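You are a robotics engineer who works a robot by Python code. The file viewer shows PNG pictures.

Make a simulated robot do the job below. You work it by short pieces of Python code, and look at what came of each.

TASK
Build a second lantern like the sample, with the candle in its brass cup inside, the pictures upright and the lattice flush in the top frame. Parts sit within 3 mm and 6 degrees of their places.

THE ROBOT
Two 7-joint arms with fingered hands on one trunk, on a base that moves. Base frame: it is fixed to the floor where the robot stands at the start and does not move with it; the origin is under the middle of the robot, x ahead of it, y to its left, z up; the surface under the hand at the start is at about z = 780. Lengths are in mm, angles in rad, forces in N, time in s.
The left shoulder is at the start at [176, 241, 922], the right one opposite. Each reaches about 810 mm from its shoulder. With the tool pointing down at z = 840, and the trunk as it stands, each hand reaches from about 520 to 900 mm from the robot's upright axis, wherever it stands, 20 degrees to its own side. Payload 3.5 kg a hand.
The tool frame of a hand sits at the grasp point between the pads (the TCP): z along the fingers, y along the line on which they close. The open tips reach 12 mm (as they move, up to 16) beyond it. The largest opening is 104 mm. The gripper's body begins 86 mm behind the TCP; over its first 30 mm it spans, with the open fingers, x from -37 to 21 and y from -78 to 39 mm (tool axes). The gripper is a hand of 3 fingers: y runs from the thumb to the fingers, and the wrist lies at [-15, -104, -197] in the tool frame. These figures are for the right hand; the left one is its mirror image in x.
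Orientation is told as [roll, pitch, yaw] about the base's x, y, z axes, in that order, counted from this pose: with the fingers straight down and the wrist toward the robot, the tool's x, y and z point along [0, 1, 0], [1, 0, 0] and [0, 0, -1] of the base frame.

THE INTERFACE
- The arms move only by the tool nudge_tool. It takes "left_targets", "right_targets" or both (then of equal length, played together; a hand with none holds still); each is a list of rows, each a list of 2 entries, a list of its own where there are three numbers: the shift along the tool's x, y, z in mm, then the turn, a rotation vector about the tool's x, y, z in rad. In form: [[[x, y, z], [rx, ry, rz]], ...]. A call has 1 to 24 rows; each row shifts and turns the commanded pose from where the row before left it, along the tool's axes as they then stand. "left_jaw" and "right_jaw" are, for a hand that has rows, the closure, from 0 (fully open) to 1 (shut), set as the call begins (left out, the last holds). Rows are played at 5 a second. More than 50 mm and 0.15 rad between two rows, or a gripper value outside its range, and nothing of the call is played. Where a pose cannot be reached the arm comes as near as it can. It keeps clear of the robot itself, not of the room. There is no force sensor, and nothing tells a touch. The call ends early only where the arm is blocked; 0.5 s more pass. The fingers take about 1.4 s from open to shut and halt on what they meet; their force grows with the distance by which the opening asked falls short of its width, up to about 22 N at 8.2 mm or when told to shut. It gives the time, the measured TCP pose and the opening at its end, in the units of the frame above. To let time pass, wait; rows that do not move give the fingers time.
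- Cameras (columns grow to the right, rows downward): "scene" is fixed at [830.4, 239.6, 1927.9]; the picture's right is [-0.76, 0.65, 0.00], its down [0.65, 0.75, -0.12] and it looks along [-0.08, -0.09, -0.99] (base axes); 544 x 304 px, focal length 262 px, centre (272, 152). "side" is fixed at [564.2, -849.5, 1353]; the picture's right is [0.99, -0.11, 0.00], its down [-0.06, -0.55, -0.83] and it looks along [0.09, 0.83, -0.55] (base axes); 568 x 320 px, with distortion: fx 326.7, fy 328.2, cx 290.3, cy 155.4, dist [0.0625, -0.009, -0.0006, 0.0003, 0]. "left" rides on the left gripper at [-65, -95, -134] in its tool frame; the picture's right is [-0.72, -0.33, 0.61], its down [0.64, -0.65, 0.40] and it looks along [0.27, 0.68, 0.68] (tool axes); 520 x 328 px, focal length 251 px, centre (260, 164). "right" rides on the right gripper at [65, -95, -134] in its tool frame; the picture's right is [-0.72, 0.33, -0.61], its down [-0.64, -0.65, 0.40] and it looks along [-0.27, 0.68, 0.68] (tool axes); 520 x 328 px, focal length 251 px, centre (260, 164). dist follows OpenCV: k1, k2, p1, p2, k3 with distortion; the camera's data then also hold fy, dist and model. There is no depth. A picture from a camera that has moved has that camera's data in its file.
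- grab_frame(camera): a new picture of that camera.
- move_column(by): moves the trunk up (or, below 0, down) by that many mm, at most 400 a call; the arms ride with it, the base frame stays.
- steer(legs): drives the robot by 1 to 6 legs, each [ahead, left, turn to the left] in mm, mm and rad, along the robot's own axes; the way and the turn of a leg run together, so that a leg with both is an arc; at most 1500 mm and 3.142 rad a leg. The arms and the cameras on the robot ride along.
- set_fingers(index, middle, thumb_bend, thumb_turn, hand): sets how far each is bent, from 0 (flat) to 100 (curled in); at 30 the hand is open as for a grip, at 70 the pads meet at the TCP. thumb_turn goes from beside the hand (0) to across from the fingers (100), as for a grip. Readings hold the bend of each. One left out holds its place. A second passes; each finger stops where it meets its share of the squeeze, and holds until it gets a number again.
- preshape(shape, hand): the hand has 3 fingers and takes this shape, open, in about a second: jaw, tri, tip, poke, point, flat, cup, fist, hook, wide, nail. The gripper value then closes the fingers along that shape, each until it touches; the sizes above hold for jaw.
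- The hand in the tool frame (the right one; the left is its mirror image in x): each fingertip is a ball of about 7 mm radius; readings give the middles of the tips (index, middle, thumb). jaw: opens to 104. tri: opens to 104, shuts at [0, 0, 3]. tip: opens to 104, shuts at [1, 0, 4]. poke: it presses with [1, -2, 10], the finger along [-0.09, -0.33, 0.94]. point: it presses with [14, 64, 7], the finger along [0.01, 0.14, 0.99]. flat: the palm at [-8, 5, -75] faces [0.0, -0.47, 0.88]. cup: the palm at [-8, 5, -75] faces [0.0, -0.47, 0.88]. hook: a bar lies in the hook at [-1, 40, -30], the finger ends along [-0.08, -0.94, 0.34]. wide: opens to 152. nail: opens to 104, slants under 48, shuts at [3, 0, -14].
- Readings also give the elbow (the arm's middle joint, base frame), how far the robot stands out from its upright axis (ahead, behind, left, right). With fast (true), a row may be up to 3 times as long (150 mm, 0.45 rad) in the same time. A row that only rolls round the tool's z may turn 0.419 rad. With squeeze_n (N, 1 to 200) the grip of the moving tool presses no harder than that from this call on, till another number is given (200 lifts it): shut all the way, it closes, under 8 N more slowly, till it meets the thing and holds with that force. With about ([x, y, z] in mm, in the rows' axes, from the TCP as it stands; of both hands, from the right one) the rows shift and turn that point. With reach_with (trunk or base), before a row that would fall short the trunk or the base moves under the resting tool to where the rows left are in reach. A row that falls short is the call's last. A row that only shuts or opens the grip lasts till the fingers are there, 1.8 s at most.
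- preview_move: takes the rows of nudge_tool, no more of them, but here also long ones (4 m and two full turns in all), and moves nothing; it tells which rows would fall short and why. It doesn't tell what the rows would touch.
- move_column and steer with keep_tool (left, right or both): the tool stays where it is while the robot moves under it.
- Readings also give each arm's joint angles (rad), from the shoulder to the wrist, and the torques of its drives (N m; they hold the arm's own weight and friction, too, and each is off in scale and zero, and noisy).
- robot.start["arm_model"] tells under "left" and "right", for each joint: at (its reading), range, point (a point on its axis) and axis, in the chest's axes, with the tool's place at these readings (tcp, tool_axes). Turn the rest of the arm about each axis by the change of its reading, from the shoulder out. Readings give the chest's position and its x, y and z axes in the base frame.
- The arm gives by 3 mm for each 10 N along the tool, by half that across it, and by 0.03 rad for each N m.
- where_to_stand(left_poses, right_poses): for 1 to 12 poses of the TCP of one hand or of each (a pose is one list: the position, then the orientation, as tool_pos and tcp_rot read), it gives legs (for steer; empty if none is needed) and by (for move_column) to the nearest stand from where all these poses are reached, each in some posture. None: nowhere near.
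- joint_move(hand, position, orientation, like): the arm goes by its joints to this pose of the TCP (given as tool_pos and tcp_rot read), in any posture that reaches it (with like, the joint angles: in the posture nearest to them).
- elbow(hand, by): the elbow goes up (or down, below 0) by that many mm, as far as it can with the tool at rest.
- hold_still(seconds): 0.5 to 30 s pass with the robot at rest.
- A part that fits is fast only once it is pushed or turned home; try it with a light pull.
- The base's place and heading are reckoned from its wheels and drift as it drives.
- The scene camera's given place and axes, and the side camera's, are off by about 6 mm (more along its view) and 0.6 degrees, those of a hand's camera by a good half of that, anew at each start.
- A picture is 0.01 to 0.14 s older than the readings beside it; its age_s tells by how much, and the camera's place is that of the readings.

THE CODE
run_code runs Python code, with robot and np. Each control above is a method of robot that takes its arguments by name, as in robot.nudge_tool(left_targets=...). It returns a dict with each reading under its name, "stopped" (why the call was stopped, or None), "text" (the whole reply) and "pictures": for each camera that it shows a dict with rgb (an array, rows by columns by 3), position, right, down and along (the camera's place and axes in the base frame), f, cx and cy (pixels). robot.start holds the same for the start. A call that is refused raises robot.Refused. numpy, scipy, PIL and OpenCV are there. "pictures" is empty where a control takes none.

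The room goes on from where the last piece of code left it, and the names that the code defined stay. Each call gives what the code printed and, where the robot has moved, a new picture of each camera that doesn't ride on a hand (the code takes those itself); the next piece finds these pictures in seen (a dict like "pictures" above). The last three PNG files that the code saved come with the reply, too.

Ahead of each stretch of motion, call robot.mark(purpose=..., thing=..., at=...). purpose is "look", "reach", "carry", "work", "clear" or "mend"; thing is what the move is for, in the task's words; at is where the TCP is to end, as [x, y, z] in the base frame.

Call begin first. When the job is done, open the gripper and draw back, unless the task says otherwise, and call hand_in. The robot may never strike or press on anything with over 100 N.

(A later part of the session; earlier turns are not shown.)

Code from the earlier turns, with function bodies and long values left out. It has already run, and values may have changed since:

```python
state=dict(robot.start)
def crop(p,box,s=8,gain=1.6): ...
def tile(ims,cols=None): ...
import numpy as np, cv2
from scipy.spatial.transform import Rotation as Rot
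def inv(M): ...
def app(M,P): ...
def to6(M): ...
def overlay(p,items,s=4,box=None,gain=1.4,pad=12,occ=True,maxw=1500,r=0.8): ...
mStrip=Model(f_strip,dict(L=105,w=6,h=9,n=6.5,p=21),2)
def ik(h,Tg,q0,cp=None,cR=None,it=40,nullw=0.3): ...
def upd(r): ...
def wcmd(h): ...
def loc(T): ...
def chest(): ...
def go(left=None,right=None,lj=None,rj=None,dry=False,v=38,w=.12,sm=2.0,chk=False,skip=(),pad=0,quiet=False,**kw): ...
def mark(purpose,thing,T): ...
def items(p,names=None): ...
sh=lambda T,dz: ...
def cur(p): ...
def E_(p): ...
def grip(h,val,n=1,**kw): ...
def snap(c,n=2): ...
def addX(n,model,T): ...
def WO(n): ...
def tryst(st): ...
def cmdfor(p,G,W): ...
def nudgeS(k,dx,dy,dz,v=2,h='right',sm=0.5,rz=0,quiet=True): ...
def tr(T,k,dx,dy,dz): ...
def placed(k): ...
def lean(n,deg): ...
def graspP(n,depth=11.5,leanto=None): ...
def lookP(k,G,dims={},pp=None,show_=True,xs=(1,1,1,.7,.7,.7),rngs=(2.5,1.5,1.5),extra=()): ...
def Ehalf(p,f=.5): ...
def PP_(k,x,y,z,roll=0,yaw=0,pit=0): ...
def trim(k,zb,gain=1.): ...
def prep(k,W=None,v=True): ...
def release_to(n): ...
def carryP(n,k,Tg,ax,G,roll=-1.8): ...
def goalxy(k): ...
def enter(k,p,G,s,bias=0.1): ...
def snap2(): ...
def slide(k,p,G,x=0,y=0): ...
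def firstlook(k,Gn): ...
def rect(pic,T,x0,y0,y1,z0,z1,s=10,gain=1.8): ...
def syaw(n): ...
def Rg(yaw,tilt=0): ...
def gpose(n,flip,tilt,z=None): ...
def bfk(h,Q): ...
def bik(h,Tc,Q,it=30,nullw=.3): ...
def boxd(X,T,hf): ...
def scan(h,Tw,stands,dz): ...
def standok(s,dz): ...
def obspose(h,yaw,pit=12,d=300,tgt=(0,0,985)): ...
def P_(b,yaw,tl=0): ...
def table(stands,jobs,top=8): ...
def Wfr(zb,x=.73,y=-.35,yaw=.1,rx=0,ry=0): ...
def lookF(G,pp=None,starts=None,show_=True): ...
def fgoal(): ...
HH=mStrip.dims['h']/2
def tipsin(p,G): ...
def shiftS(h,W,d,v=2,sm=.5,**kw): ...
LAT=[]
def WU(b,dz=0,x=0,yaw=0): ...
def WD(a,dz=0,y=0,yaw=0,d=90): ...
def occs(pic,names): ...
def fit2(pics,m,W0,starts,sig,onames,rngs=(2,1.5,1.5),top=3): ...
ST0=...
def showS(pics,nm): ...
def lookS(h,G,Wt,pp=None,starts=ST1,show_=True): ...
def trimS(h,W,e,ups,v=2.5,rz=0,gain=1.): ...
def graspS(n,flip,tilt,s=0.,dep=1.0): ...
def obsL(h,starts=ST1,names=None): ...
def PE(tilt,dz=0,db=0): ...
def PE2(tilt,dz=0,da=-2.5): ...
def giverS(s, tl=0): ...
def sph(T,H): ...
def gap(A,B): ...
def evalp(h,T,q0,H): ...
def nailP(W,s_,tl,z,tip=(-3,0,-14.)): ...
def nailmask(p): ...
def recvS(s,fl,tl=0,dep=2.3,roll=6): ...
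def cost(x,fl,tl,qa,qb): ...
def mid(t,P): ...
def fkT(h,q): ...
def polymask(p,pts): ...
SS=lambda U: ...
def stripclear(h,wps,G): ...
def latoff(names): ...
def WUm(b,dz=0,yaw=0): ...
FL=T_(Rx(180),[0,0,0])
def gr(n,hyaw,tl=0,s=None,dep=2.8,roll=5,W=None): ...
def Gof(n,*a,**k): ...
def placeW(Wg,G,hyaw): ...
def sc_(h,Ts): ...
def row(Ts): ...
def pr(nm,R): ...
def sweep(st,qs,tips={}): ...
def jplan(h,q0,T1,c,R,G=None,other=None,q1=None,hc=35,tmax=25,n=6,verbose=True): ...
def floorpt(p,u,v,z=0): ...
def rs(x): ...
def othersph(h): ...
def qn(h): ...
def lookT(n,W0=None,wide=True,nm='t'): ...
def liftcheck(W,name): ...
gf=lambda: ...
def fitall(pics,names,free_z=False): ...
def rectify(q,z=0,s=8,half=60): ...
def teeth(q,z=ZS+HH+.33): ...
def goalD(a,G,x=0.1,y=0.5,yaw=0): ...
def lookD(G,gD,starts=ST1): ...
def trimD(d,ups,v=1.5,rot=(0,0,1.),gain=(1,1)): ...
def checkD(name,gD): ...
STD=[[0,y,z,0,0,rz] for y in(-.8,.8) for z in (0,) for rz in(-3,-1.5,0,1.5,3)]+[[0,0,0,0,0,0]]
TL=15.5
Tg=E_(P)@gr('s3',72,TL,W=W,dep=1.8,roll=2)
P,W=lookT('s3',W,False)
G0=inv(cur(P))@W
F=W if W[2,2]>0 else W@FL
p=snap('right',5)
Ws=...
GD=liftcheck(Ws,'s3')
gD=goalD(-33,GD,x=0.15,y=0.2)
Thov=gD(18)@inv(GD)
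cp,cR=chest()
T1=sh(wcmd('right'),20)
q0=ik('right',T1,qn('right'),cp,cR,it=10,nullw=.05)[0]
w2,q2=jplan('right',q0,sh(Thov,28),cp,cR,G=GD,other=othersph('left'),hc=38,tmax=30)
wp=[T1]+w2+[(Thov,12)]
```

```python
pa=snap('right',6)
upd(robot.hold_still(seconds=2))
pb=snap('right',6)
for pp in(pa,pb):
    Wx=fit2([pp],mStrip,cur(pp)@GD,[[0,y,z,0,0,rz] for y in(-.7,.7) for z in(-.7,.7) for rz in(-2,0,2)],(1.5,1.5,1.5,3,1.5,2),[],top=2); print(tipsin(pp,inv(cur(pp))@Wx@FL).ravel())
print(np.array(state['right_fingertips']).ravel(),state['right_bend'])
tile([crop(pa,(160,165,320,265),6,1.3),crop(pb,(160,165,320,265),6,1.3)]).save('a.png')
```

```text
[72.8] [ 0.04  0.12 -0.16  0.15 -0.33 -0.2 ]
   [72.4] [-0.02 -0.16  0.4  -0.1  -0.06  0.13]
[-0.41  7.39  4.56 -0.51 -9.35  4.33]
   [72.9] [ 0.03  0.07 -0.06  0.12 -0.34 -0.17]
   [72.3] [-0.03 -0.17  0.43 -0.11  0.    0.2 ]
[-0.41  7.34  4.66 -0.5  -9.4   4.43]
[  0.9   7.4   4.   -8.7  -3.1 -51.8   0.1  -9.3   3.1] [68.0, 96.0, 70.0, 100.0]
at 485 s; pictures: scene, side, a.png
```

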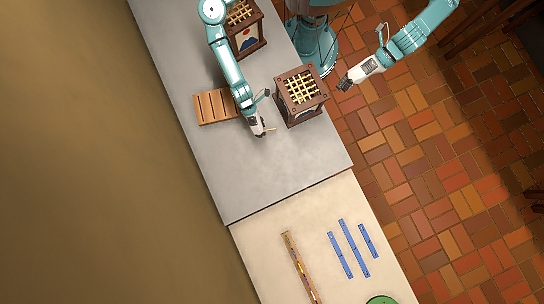

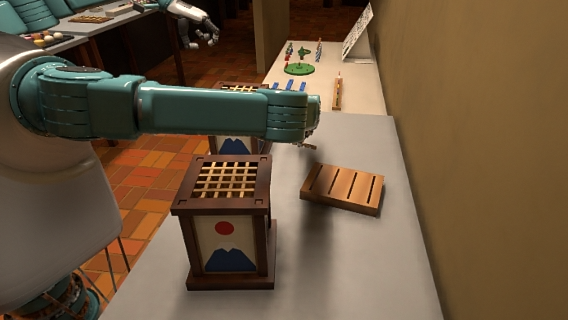

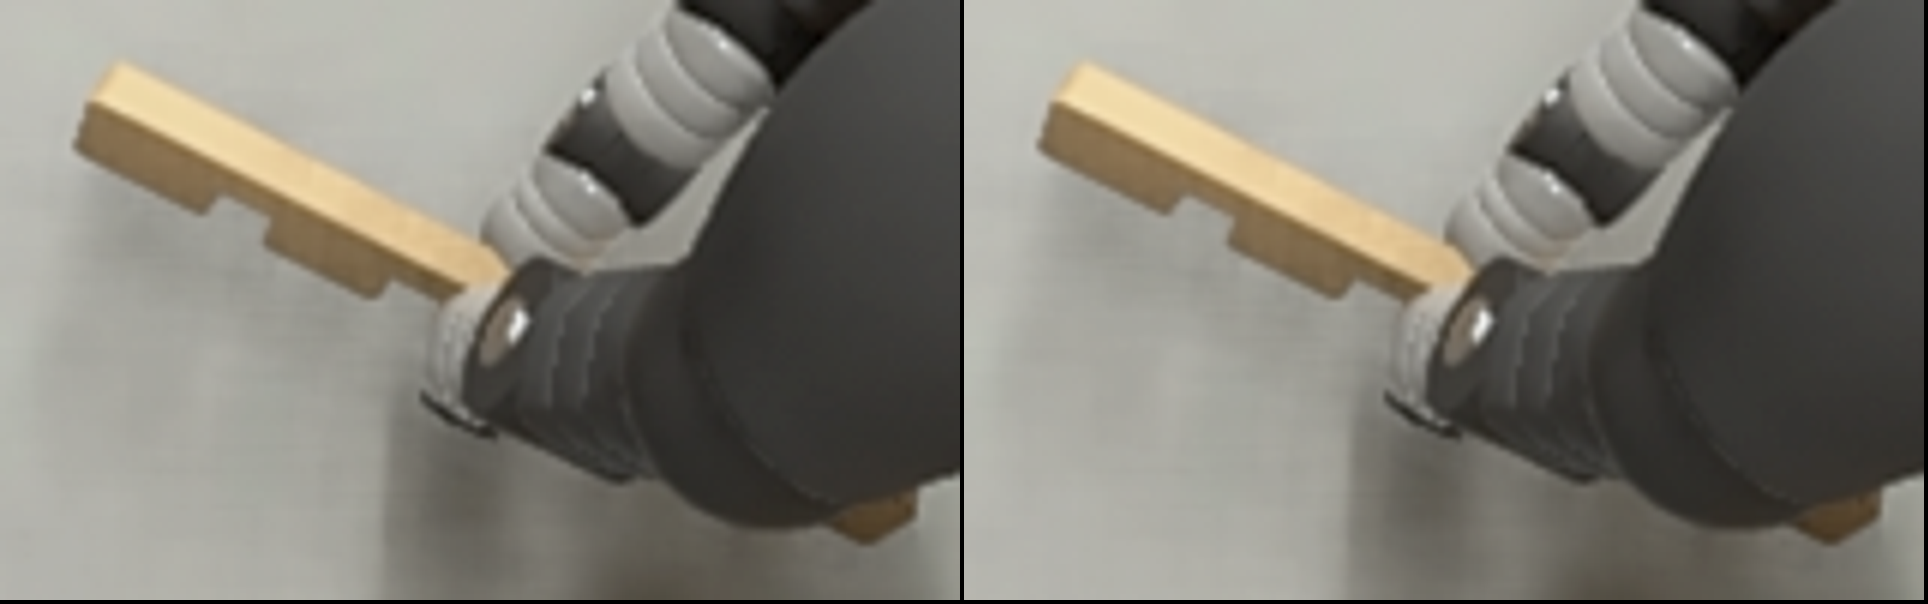

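```python
mark('carry','last notch-down lattice strip',gD(3.8)@inv(GD))
go(right=wp,v=28,w=.1)
p,q,GD=lookD(GD,gD,ST0)
```

```text
right at [ -31.4     2.37 1010.8 ] rpy [ 16.21  -2.98 176.27] err(tool) [-1.13 -0.19 -1.24  0.01  0.11  0.24] open 0.1 q [ 1.74  0.61 -1.39  1.02  2.23 -1.73 -1.11] elb [ 112. -214. 1151.]
   [53.9 52.9] [-0.4  -0.54  0.95 -2.56 -0.44  1.1 ]
   [48.1 52.5] [-0.03 -0.54  0.99 -2.47 -0.49  1.11]
   [44.2 52.4] [-0.3  -0.67  0.69 -2.8   0.1   0.79]
track [-0.56 -1.32 -0.66 -0.03  0.18  0.2 ] top [  0.7   -0.   989.92   0.02  -0.08   0.15]
strip vs goal (along, across, up, roll, pitch, yaw) [ -0.07   0.87 -17.49  -2.57  -0.67   1.3 ] sd [0.1  0.09 0.1  0.79 0.15 0.12] | tips [-0.13 -7.92 -4.48 -0.46  8.81 -4.99]
in frame axes: da,db,up, about a,b,z [ 0.87 -0.07 17.49 -0.67 -2.57 -1.3 ]
at 491 s; pictures: scene, side, a.png
```

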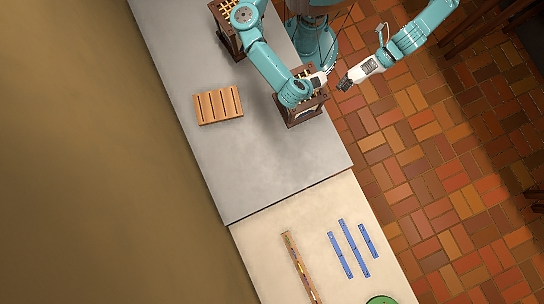

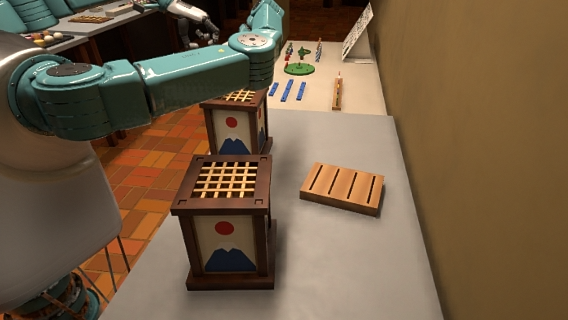

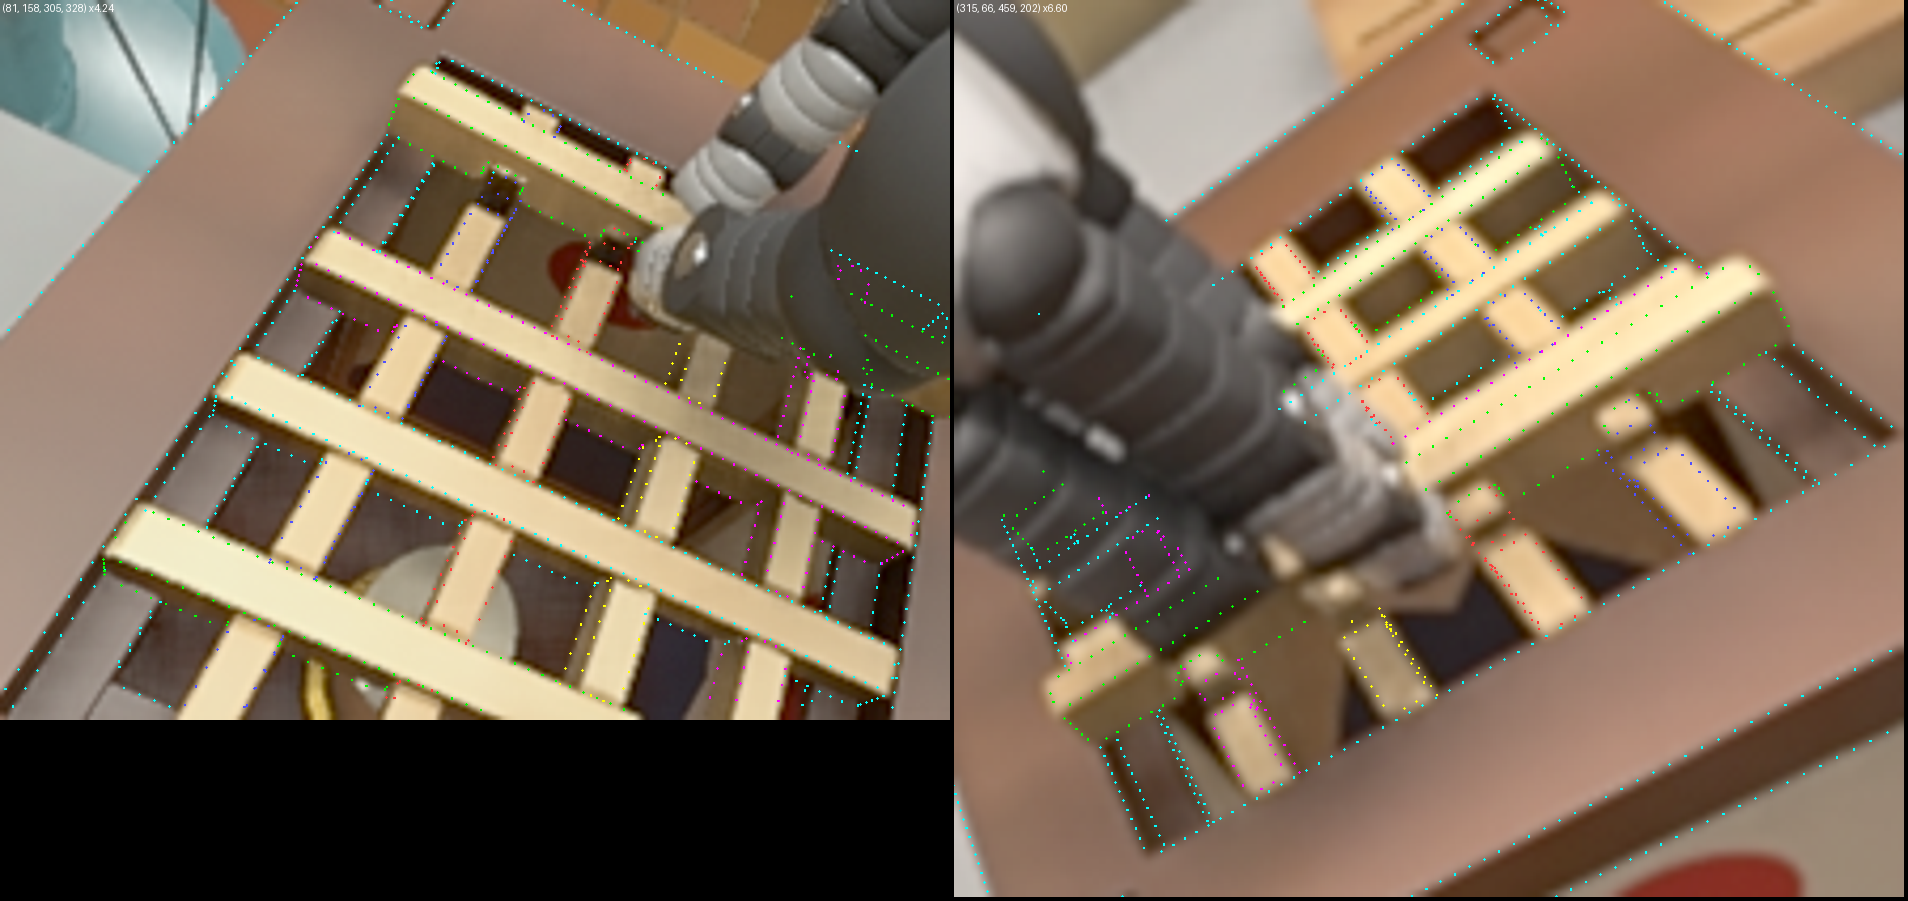

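```python
trimD(lookD.d,[16,12.8],v=2.5,rot=(.8,.55,.9),gain=(.8,.8))
p,q,GD=lookD(GD,gD,STD)
```

```text
[59.3 47.2] [-0.03  0.25 -0.33  0.01 -0.14 -0.07]
   [48.7 42.6] [-0.02  0.76 -0.32 -1.4  -0.39  0.56]
   [39.7 48.6] [ 0.01  0.61 -0.61 -3.91  0.4  -0.6 ]
track [-0.08 -0.88  0.5   0.25  0.12  0.21] top [  0.55  -0.02 989.89   0.02  -0.09   0.15]
strip vs goal (along, across, up, roll, pitch, yaw) [ -0.77   0.05 -12.22  -1.41  -0.21  -0.  ] sd [0.1  0.1  0.09 0.83 0.15 0.12] | tips [-0.1  -8.17 -4.15 -0.45  8.56 -4.66]
in frame axes: da,db,up, about a,b,z [ 0.05 -0.77 12.22 -0.21 -1.41  0.  ]
at 492 s; pictures: scene, side, a.png
```

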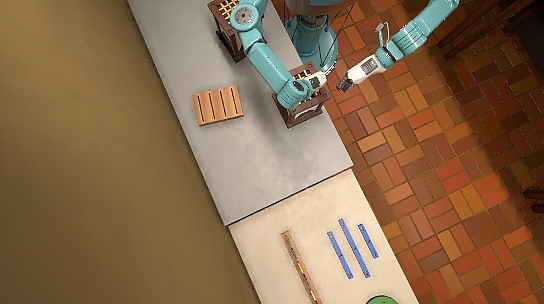

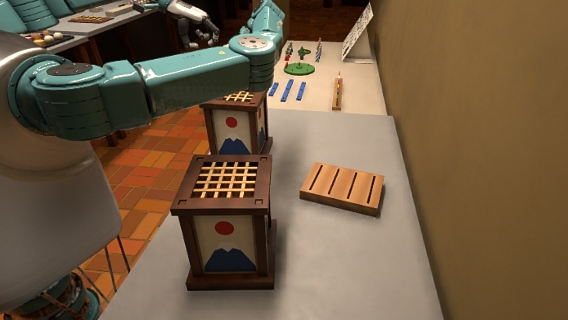

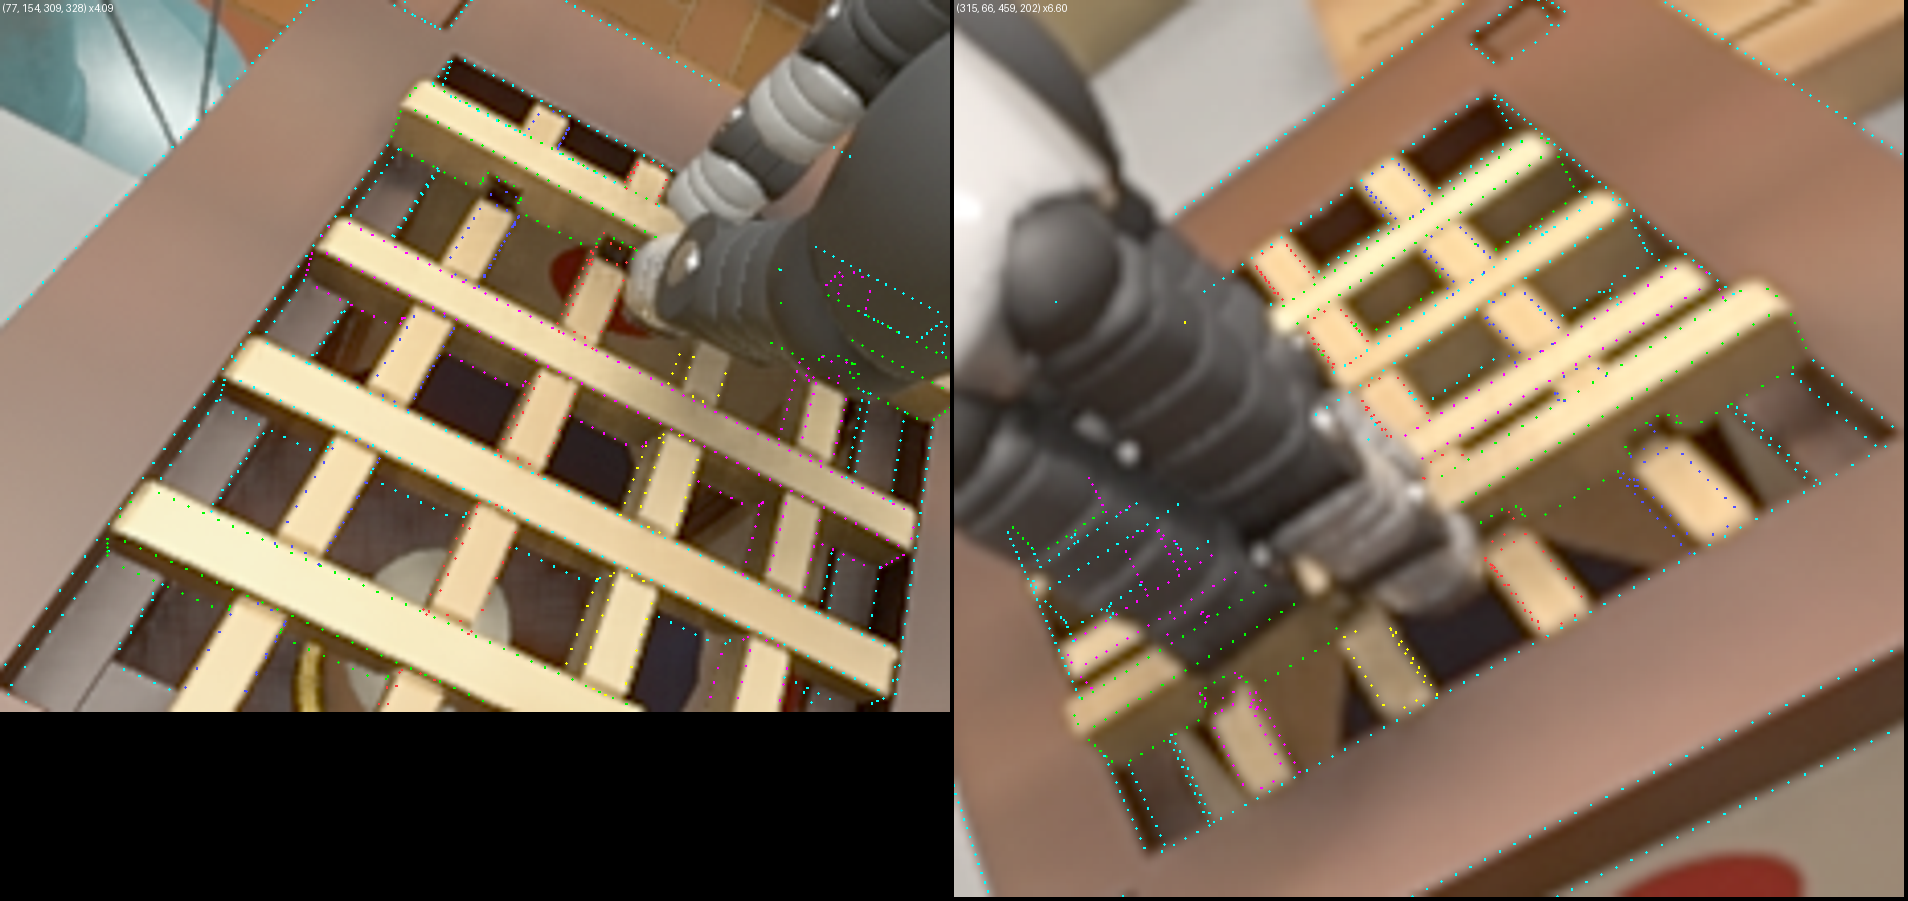

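```python
trimD(lookD.d,[12.1,6.9],v=2.5,rot=(0,0,0),gain=(0,.8))
p,q,GD=lookD(GD,gD,STD+[[0,0,-2,0,ry,0] for ry in(-3,3)])
```

```text
[51.2 41.3] [ 0.43 -1.1   1.09  1.34  1.58 -1.96]
   [32.8 54.8] [ 0.28  0.16 -0.74 -3.87  4.42  0.37]
   [51.9 34.5] [ 0.5  -0.94  0.8   1.27  1.16 -2.39]
track [-0.27 -0.81 -0.25  0.27  0.11  0.26] top [  0.8   -0.11 989.89   0.02  -0.07   0.15]
strip vs goal (along, across, up, roll, pitch, yaw) [ 0.75 -1.26 -6.45 -0.12  1.35 -1.94] sd [0.1  0.12 0.12 1.07 0.22 0.17] | tips [-0.14 -7.21 -5.08 -1.05  9.49 -6.  ]
in frame axes: da,db,up, about a,b,z [-1.26  0.75  6.45  1.35 -0.12  1.94]
at 493 s; pictures: scene, side, a.png
```

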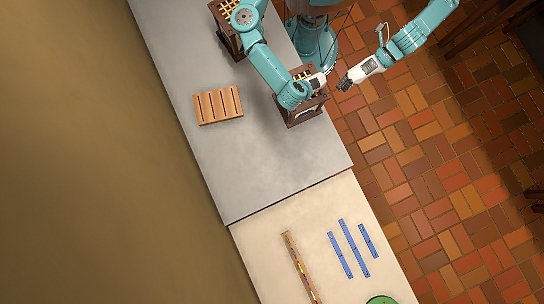

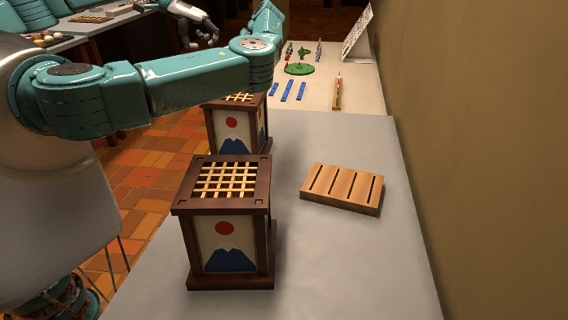

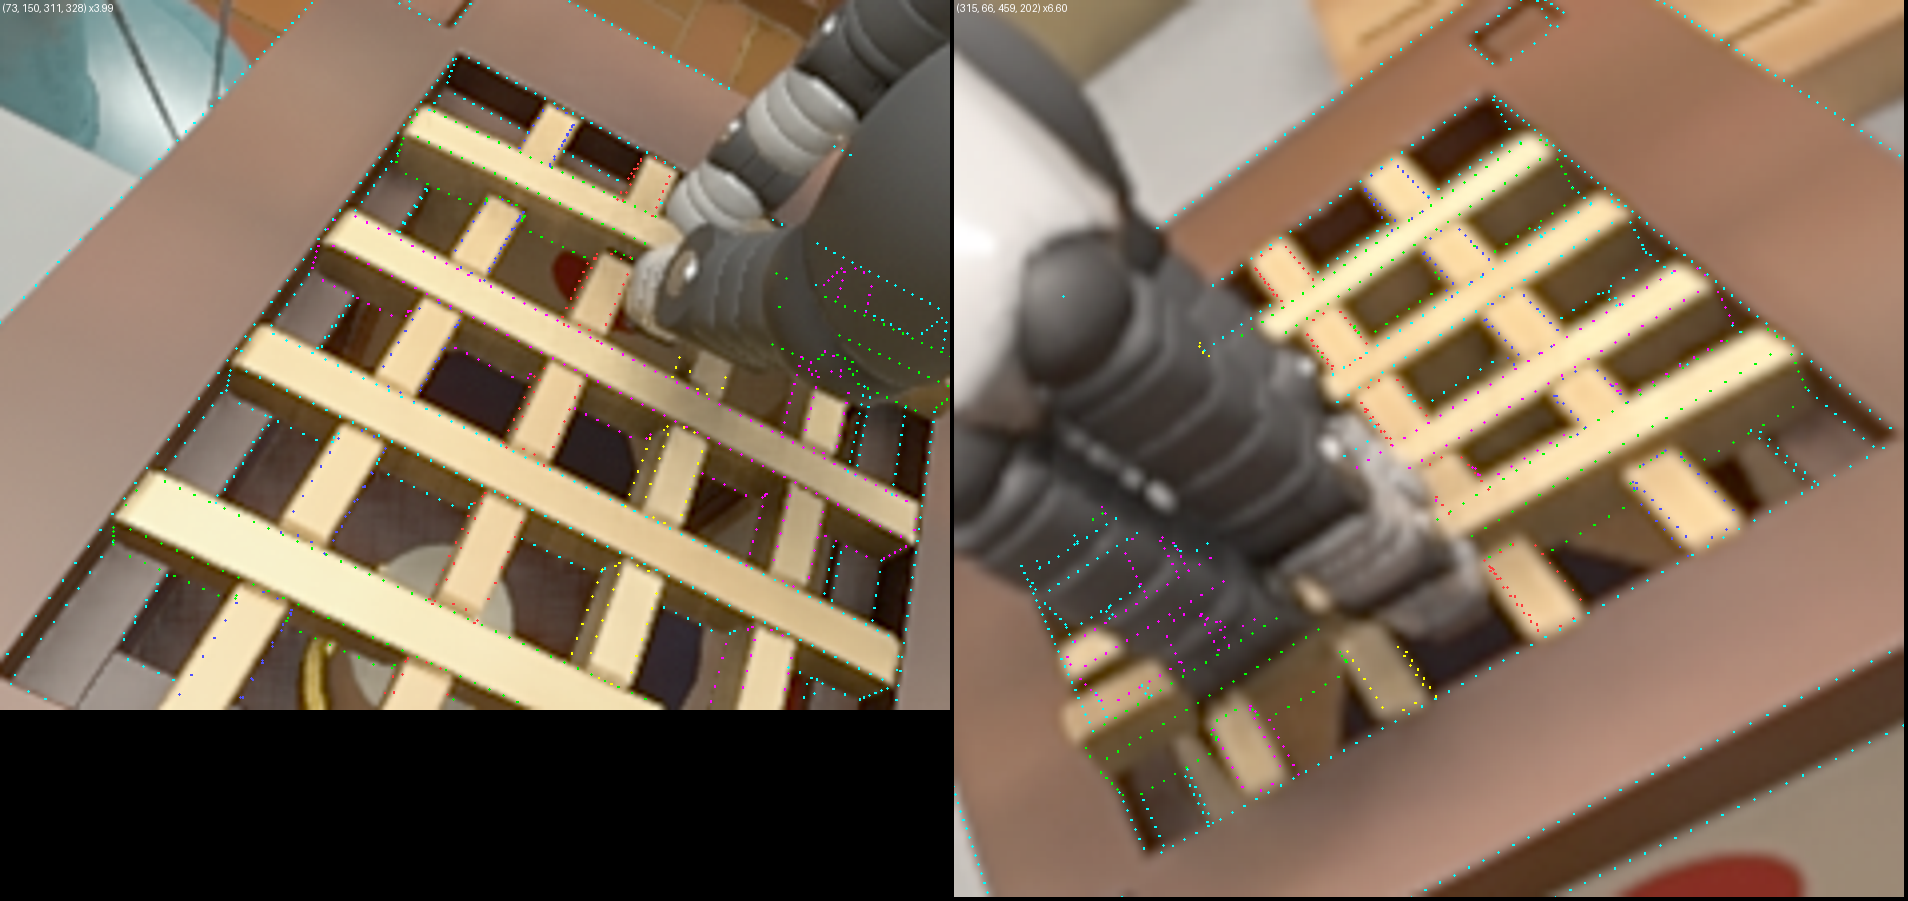

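```python
Wg=gD(7.3)
Wx=fit2([p,q],mStrip,Wg,[[x,y,z,0,ry,rz] for x in(0,.7) for y in(-.5,.5) for z in(0,) for ry in(3.5,5) for rz in(-1.5,0,1.5)],(1,1,1,2,1.5,1.5),['top']+LAT,top=5); addX('h','strip',Wx)
M=inv(WO('top'))@Wx; G0=inv(WO('top'))@gD(); print(np.r_[(M-G0)[:3,3],np.degrees(Rot.from_matrix(M[:3,:3]@G0[:3,:3].T).as_rotvec())])
print(app(M,[[53,0,HH],[-53,0,HH],[53,0,-HH],[-53,0,-HH]]))
tile([overlay(p,items(p,['h']),6,gain=1.1,pad=15),overlay(q,items(q,['h']),8,gain=1.1,pad=15)]).save('a.png')
tile([crop(p,(150,160,320,280),5,1.1),crop(q,(322,105,459,202),7,1.1)]).save('b.png')
```

```text
[58.2 50.5] [ 0.65 -0.29 -0.5  -0.61  4.37  0.12]
   [20.6 46.3] [ 0.6   0.27 -0.04 -1.63  4.97 -0.37]
[-0.29  0.65  7.8   4.37 -0.61 -0.12]
[[-32.99  54.13   0.31]
 [-33.17 -51.56  -7.76]
 [-33.11  53.27  11.54]
 [-33.3  -52.42   3.47]]
at 493 s; pictures: b.png
```

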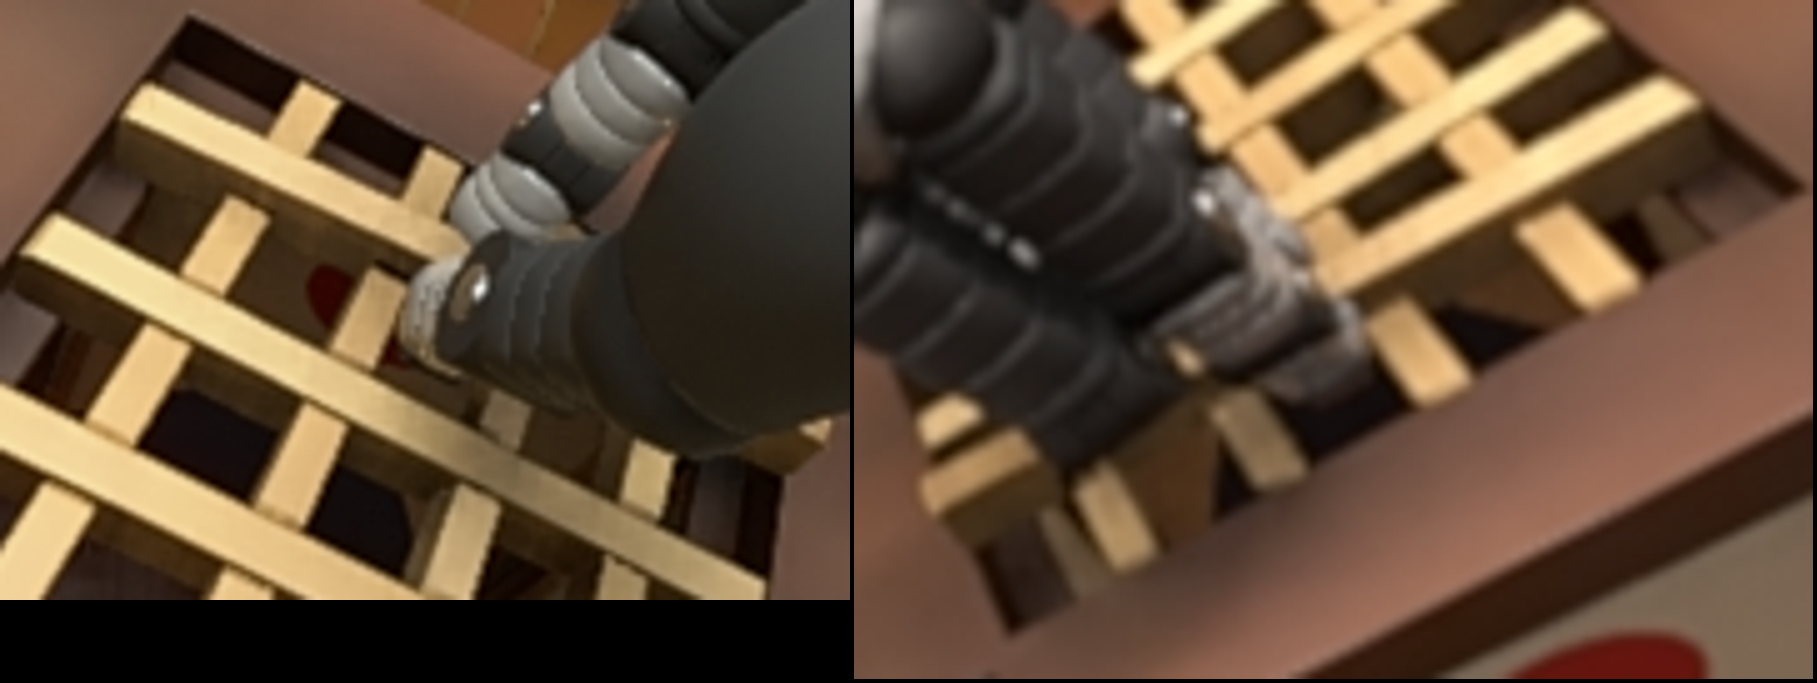

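```python
GD=inv(cur(p))@Wx
R=WO('top')[:3,:3]; c=Wx[:3,3]; T=wcmd('right')
def mv(T,c,rv,d):
    dR=R@Rot.from_rotvec(np.radians(rv)).as_matrix()@R.T; X=T.copy(); X[:3,:3]=dR@T[:3,:3]; X[:3,3]=c+dR@(T[:3,3]-c)+R@np.array(d,float); return X
go(right=[(mv(T,c,[0,0,0],[.1,-.7,0]),.5),(mv(T,c,[-2.5,0,0],[.1,-.7,-.9]),.8)],sm=.5,w=.02)
STP=[[0,y,z,0,ry,rz] for y in(-.5,.5) for z in(0,) for ry in(-1.5,0,1.5,3) for rz in(-1,0,1)]
p,q,GD=lookD(GD,gD,STP)
```

```text
right at [-30.83   0.97 999.4 ] rpy [ 17.59  -4.53 177.41] err(tool) [ 0.32 -1.26 -0.43 -0.16 -0.56  0.04] open 0.1 q [ 1.71  0.58 -1.38  0.96  2.24 -1.76 -1.15] elb [ 108. -210. 1146.]
   [55.8 51.5] [ 0.33 -0.03  0.14 -0.22  2.39  0.31]
   [48.3 50.8] [ 0.39  0.2   0.25 -1.07  2.03  0.54]
   [51.1 36.6] [ 0.49 -0.2   0.56  0.13  1.22 -0.15]
track [ 0.07 -0.78  0.   -0.12 -0.41  0.1 ] top [  0.83  -0.16 989.93   0.03  -0.08   0.14]
strip vs goal (along, across, up, roll, pitch, yaw) [ 0.01 -0.36 -6.6  -0.43  4.79  0.43] sd [0.1  0.1  0.1  0.9  0.17 0.13] | tips [-0.35 -8.09 -4.01 -0.48  8.64 -4.73]
in frame axes: da,db,up, about a,b,z [-0.36  0.01  6.6   4.79 -0.43 -0.43]
at 495 s; pictures: scene, side, a.png
```

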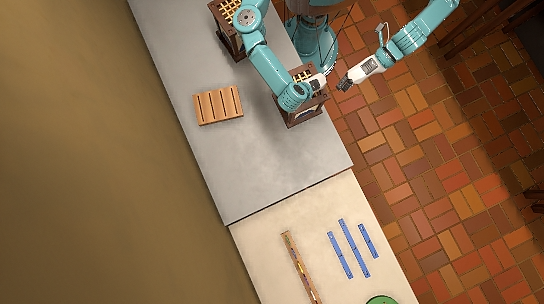

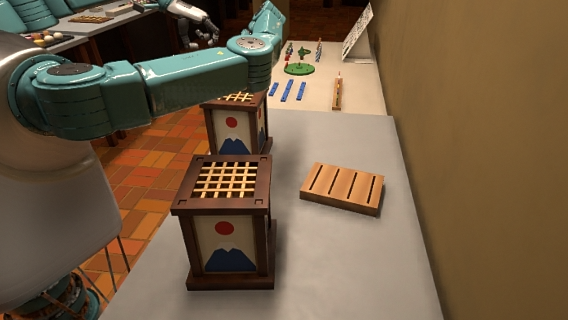

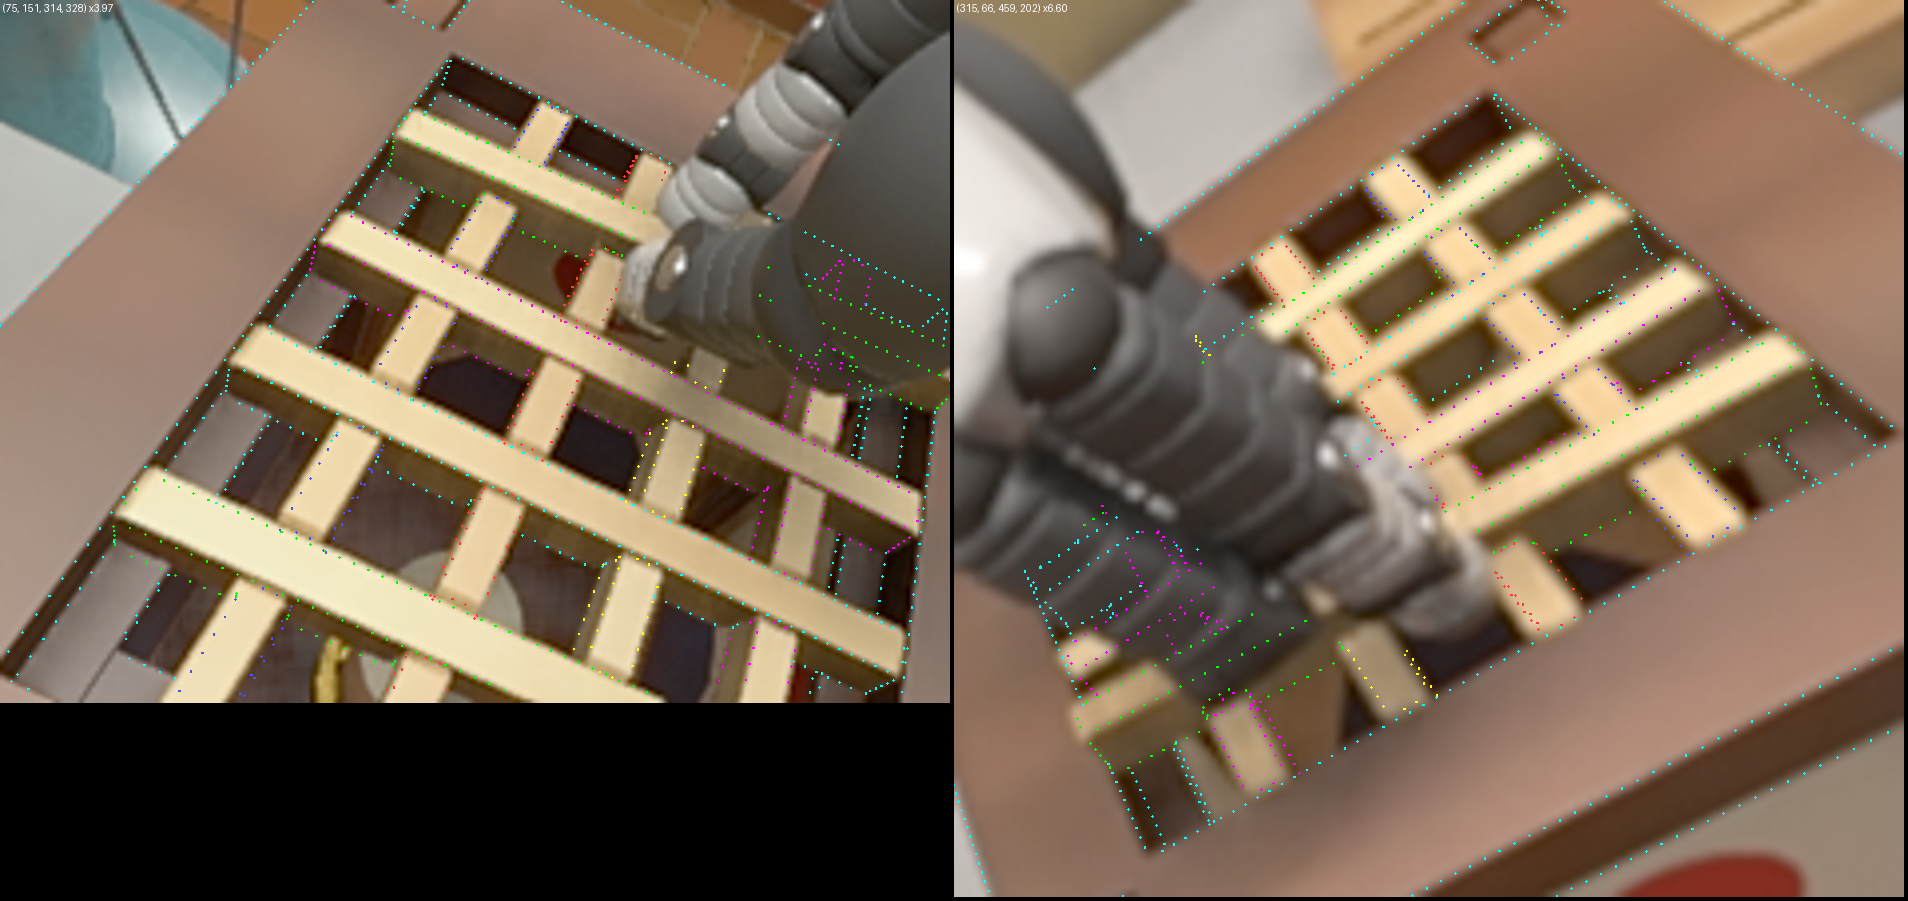

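```python
c=WO('h')[:3,3]; T=wcmd('right')
go(right=[(mv(T,c,[0,0,0],[.15,-.6,.1]),.4),(mv(T,c,[0,0,0],[.15,-.6,-1.1]),.6)],sm=.5,w=.02)
STP=[[0,y,z,0,ry,rz] for y in(-.5,.5) for z in(0,) for ry in(-3,-1.5,0,1.5) for rz in(-1,0,1)]
p,q,GD=lookD(GD,gD,STP)
M=inv(WO('top'))@WO('h'); print(app(M,[[53,0,HH],[-53,0,HH],[53,0,-HH],[-53,0,-HH]]))
```

```text
right at [-31.35   0.21 997.1 ] rpy [ 17.59  -4.53 177.41] err(tool) [ 0.11 -0.69  0.82 -0.16 -0.56  0.04] open 0.1 q [ 1.7   0.58 -1.38  0.96  2.24 -1.76 -1.15] elb [ 107. -207. 1144.]
   [50.8 46.5] [ 0.12 -0.11  0.06 -0.06  0.98 -0.  ]
   [41.1 44.5] [ 0.12  0.06  0.21 -0.47  0.5   0.36]
   [45.6 31.2] [ 0.19 -0.68  0.97  0.54 -1.07 -1.18]
track [-0.32 -0.9  -0.3  -0.17 -0.46  0.01] top [  0.87  -0.11 989.9    0.04  -0.08   0.2 ]
strip vs goal (along, across, up, roll, pitch, yaw) [-0.01 -0.22 -5.62 -0.42  5.81  0.43] sd [0.12 0.11 0.1  0.92 0.17 0.13] | tips [-0.39 -7.98 -4.08 -0.52  8.75 -4.79]
in frame axes: da,db,up, about a,b,z [-0.22 -0.01  5.62  5.81 -0.42 -0.43]
[[-32.65  53.49  -0.52]
 [-33.41 -51.96 -11.26]
 [-32.73  52.35  10.69]
 [-33.49 -53.1   -0.05]]
at 496 s; pictures: scene, side, a.png
```

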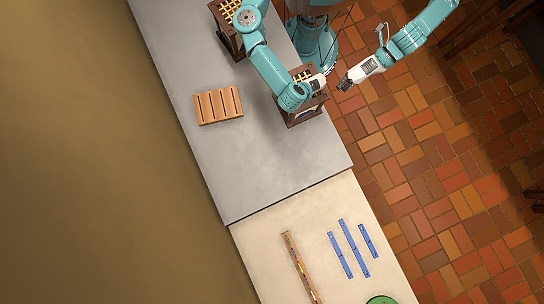

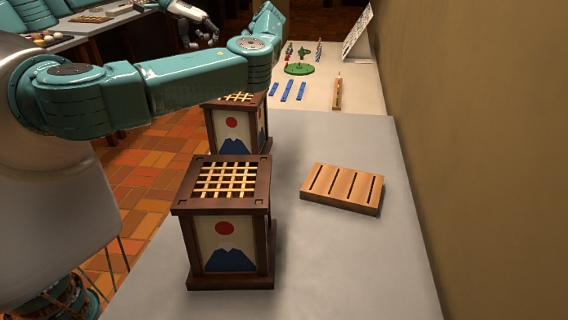

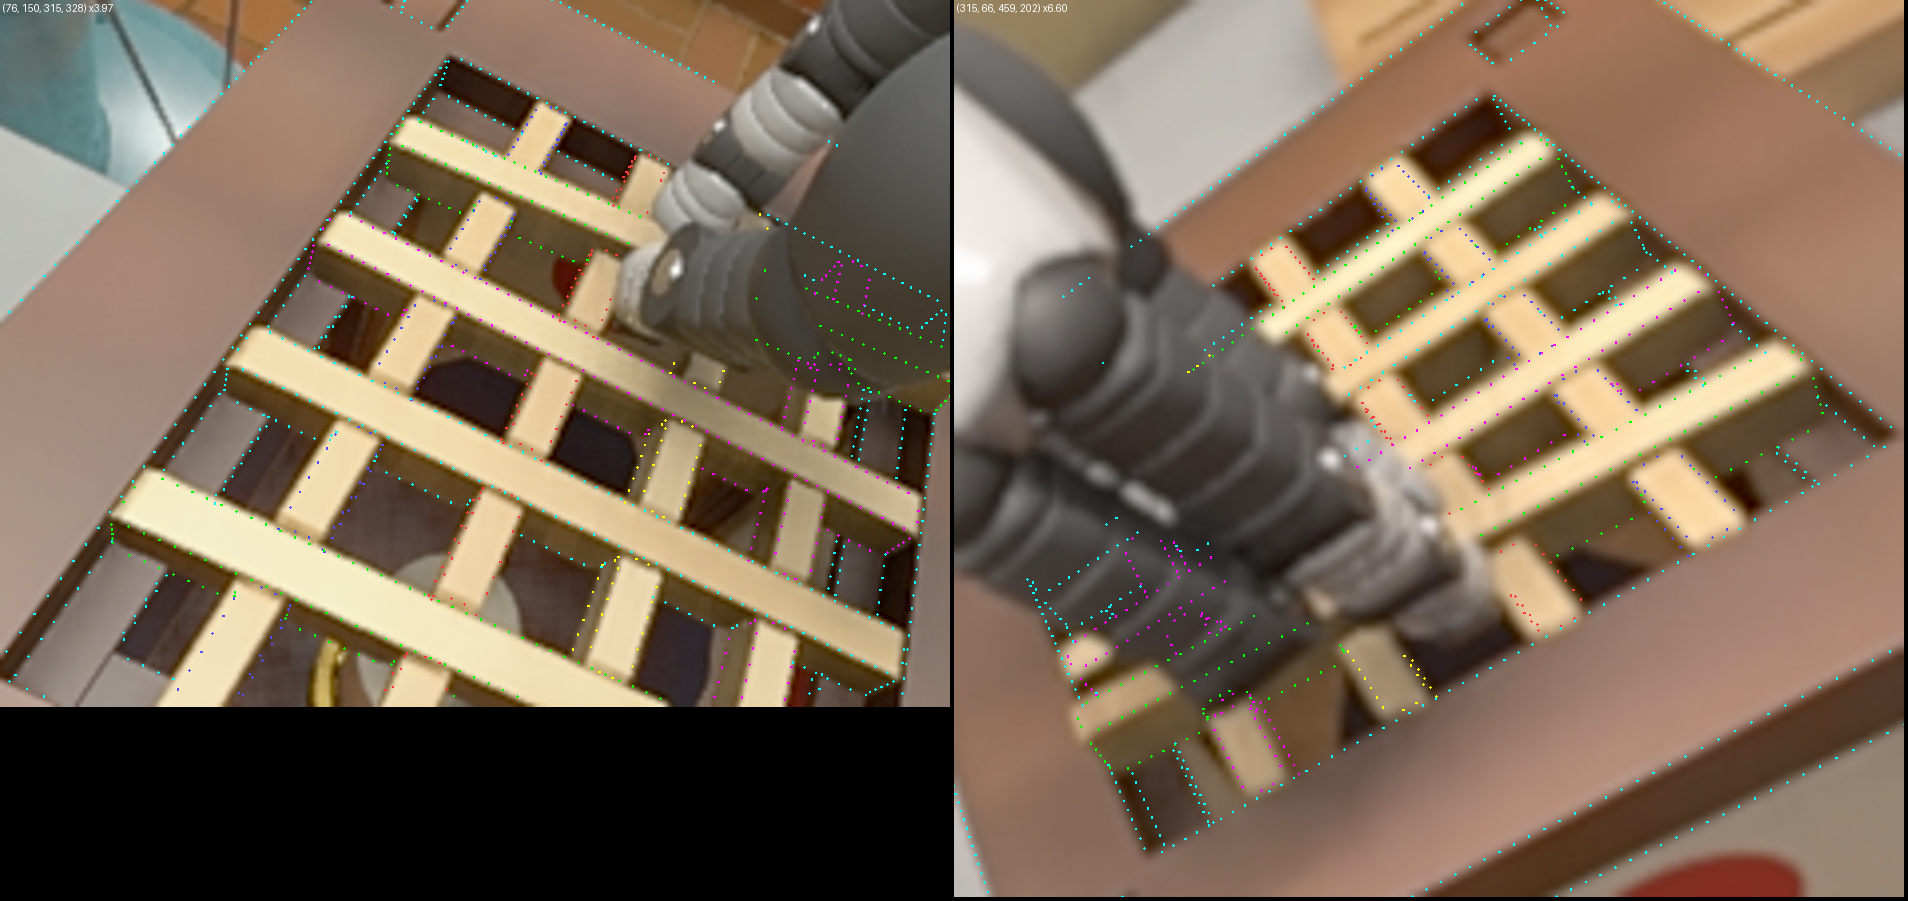

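```python
c=WO('h')[:3,3]; T=wcmd('right')
go(right=[(mv(T,c,[0,0,0],[0,-.8,.15]),.4),(mv(T,c,[0,0,0],[0,-.8,-1.0]),.6)],sm=.5,w=.02)
STP=[[0,y,z,0,ry,rz] for y in(-.5,.5) for z in(0,) for ry in(-3,-1.5,0) for rz in(-1,0,1)]+[[0,0,-1,0,0,0]]
p,q,GD=lookD(GD,gD,STP)
M=inv(WO('top'))@WO('h'); print(app(M,[[53,0,HH],[-53,0,HH],[53,0,-HH],[-53,0,-HH]]))
```

```text
right at [-31.    -0.73 997.5 ] rpy [ 17.59  -4.53 177.3 ] err(tool) [ 0.68 -0.93 -0.5  -0.2  -0.56  0.15] open 0.1 q [ 1.7   0.59 -1.38  0.97  2.23 -1.75 -1.15] elb [ 106. -209. 1146.]
   [49.8 47.3] [-0.4   0.14 -0.04  0.12 -6.71 -0.22]
   [30.3 51.3] [-0.43 -0.26 -0.47 -1.03 -5.87 -1.28]
   [49.  31.1] [-0.37  0.64 -0.86  1.08 -5.29  0.85]
track [-0.97 -1.48 -0.49 -0.13 -0.44  0.11] top [  0.92   0.01 989.94   0.02  -0.06   0.31]
strip vs goal (along, across, up, roll, pitch, yaw) [-0.63  0.49 -4.51 -0.38 -0.9   0.42] sd [0.12 0.12 0.1  1.   0.17 0.14] | tips [-0.43 -8.13 -4.   -0.08  8.39 -4.35]
in frame axes: da,db,up, about a,b,z [ 0.49 -0.63  4.51 -0.9  -0.38 -0.42]
[[-31.93  52.47  -7.86]
 [-32.72 -53.51  -6.2 ]
 [-32.    52.65   3.4 ]
 [-32.79 -53.33   5.06]]
at 497 s; pictures: scene, side, a.png
```

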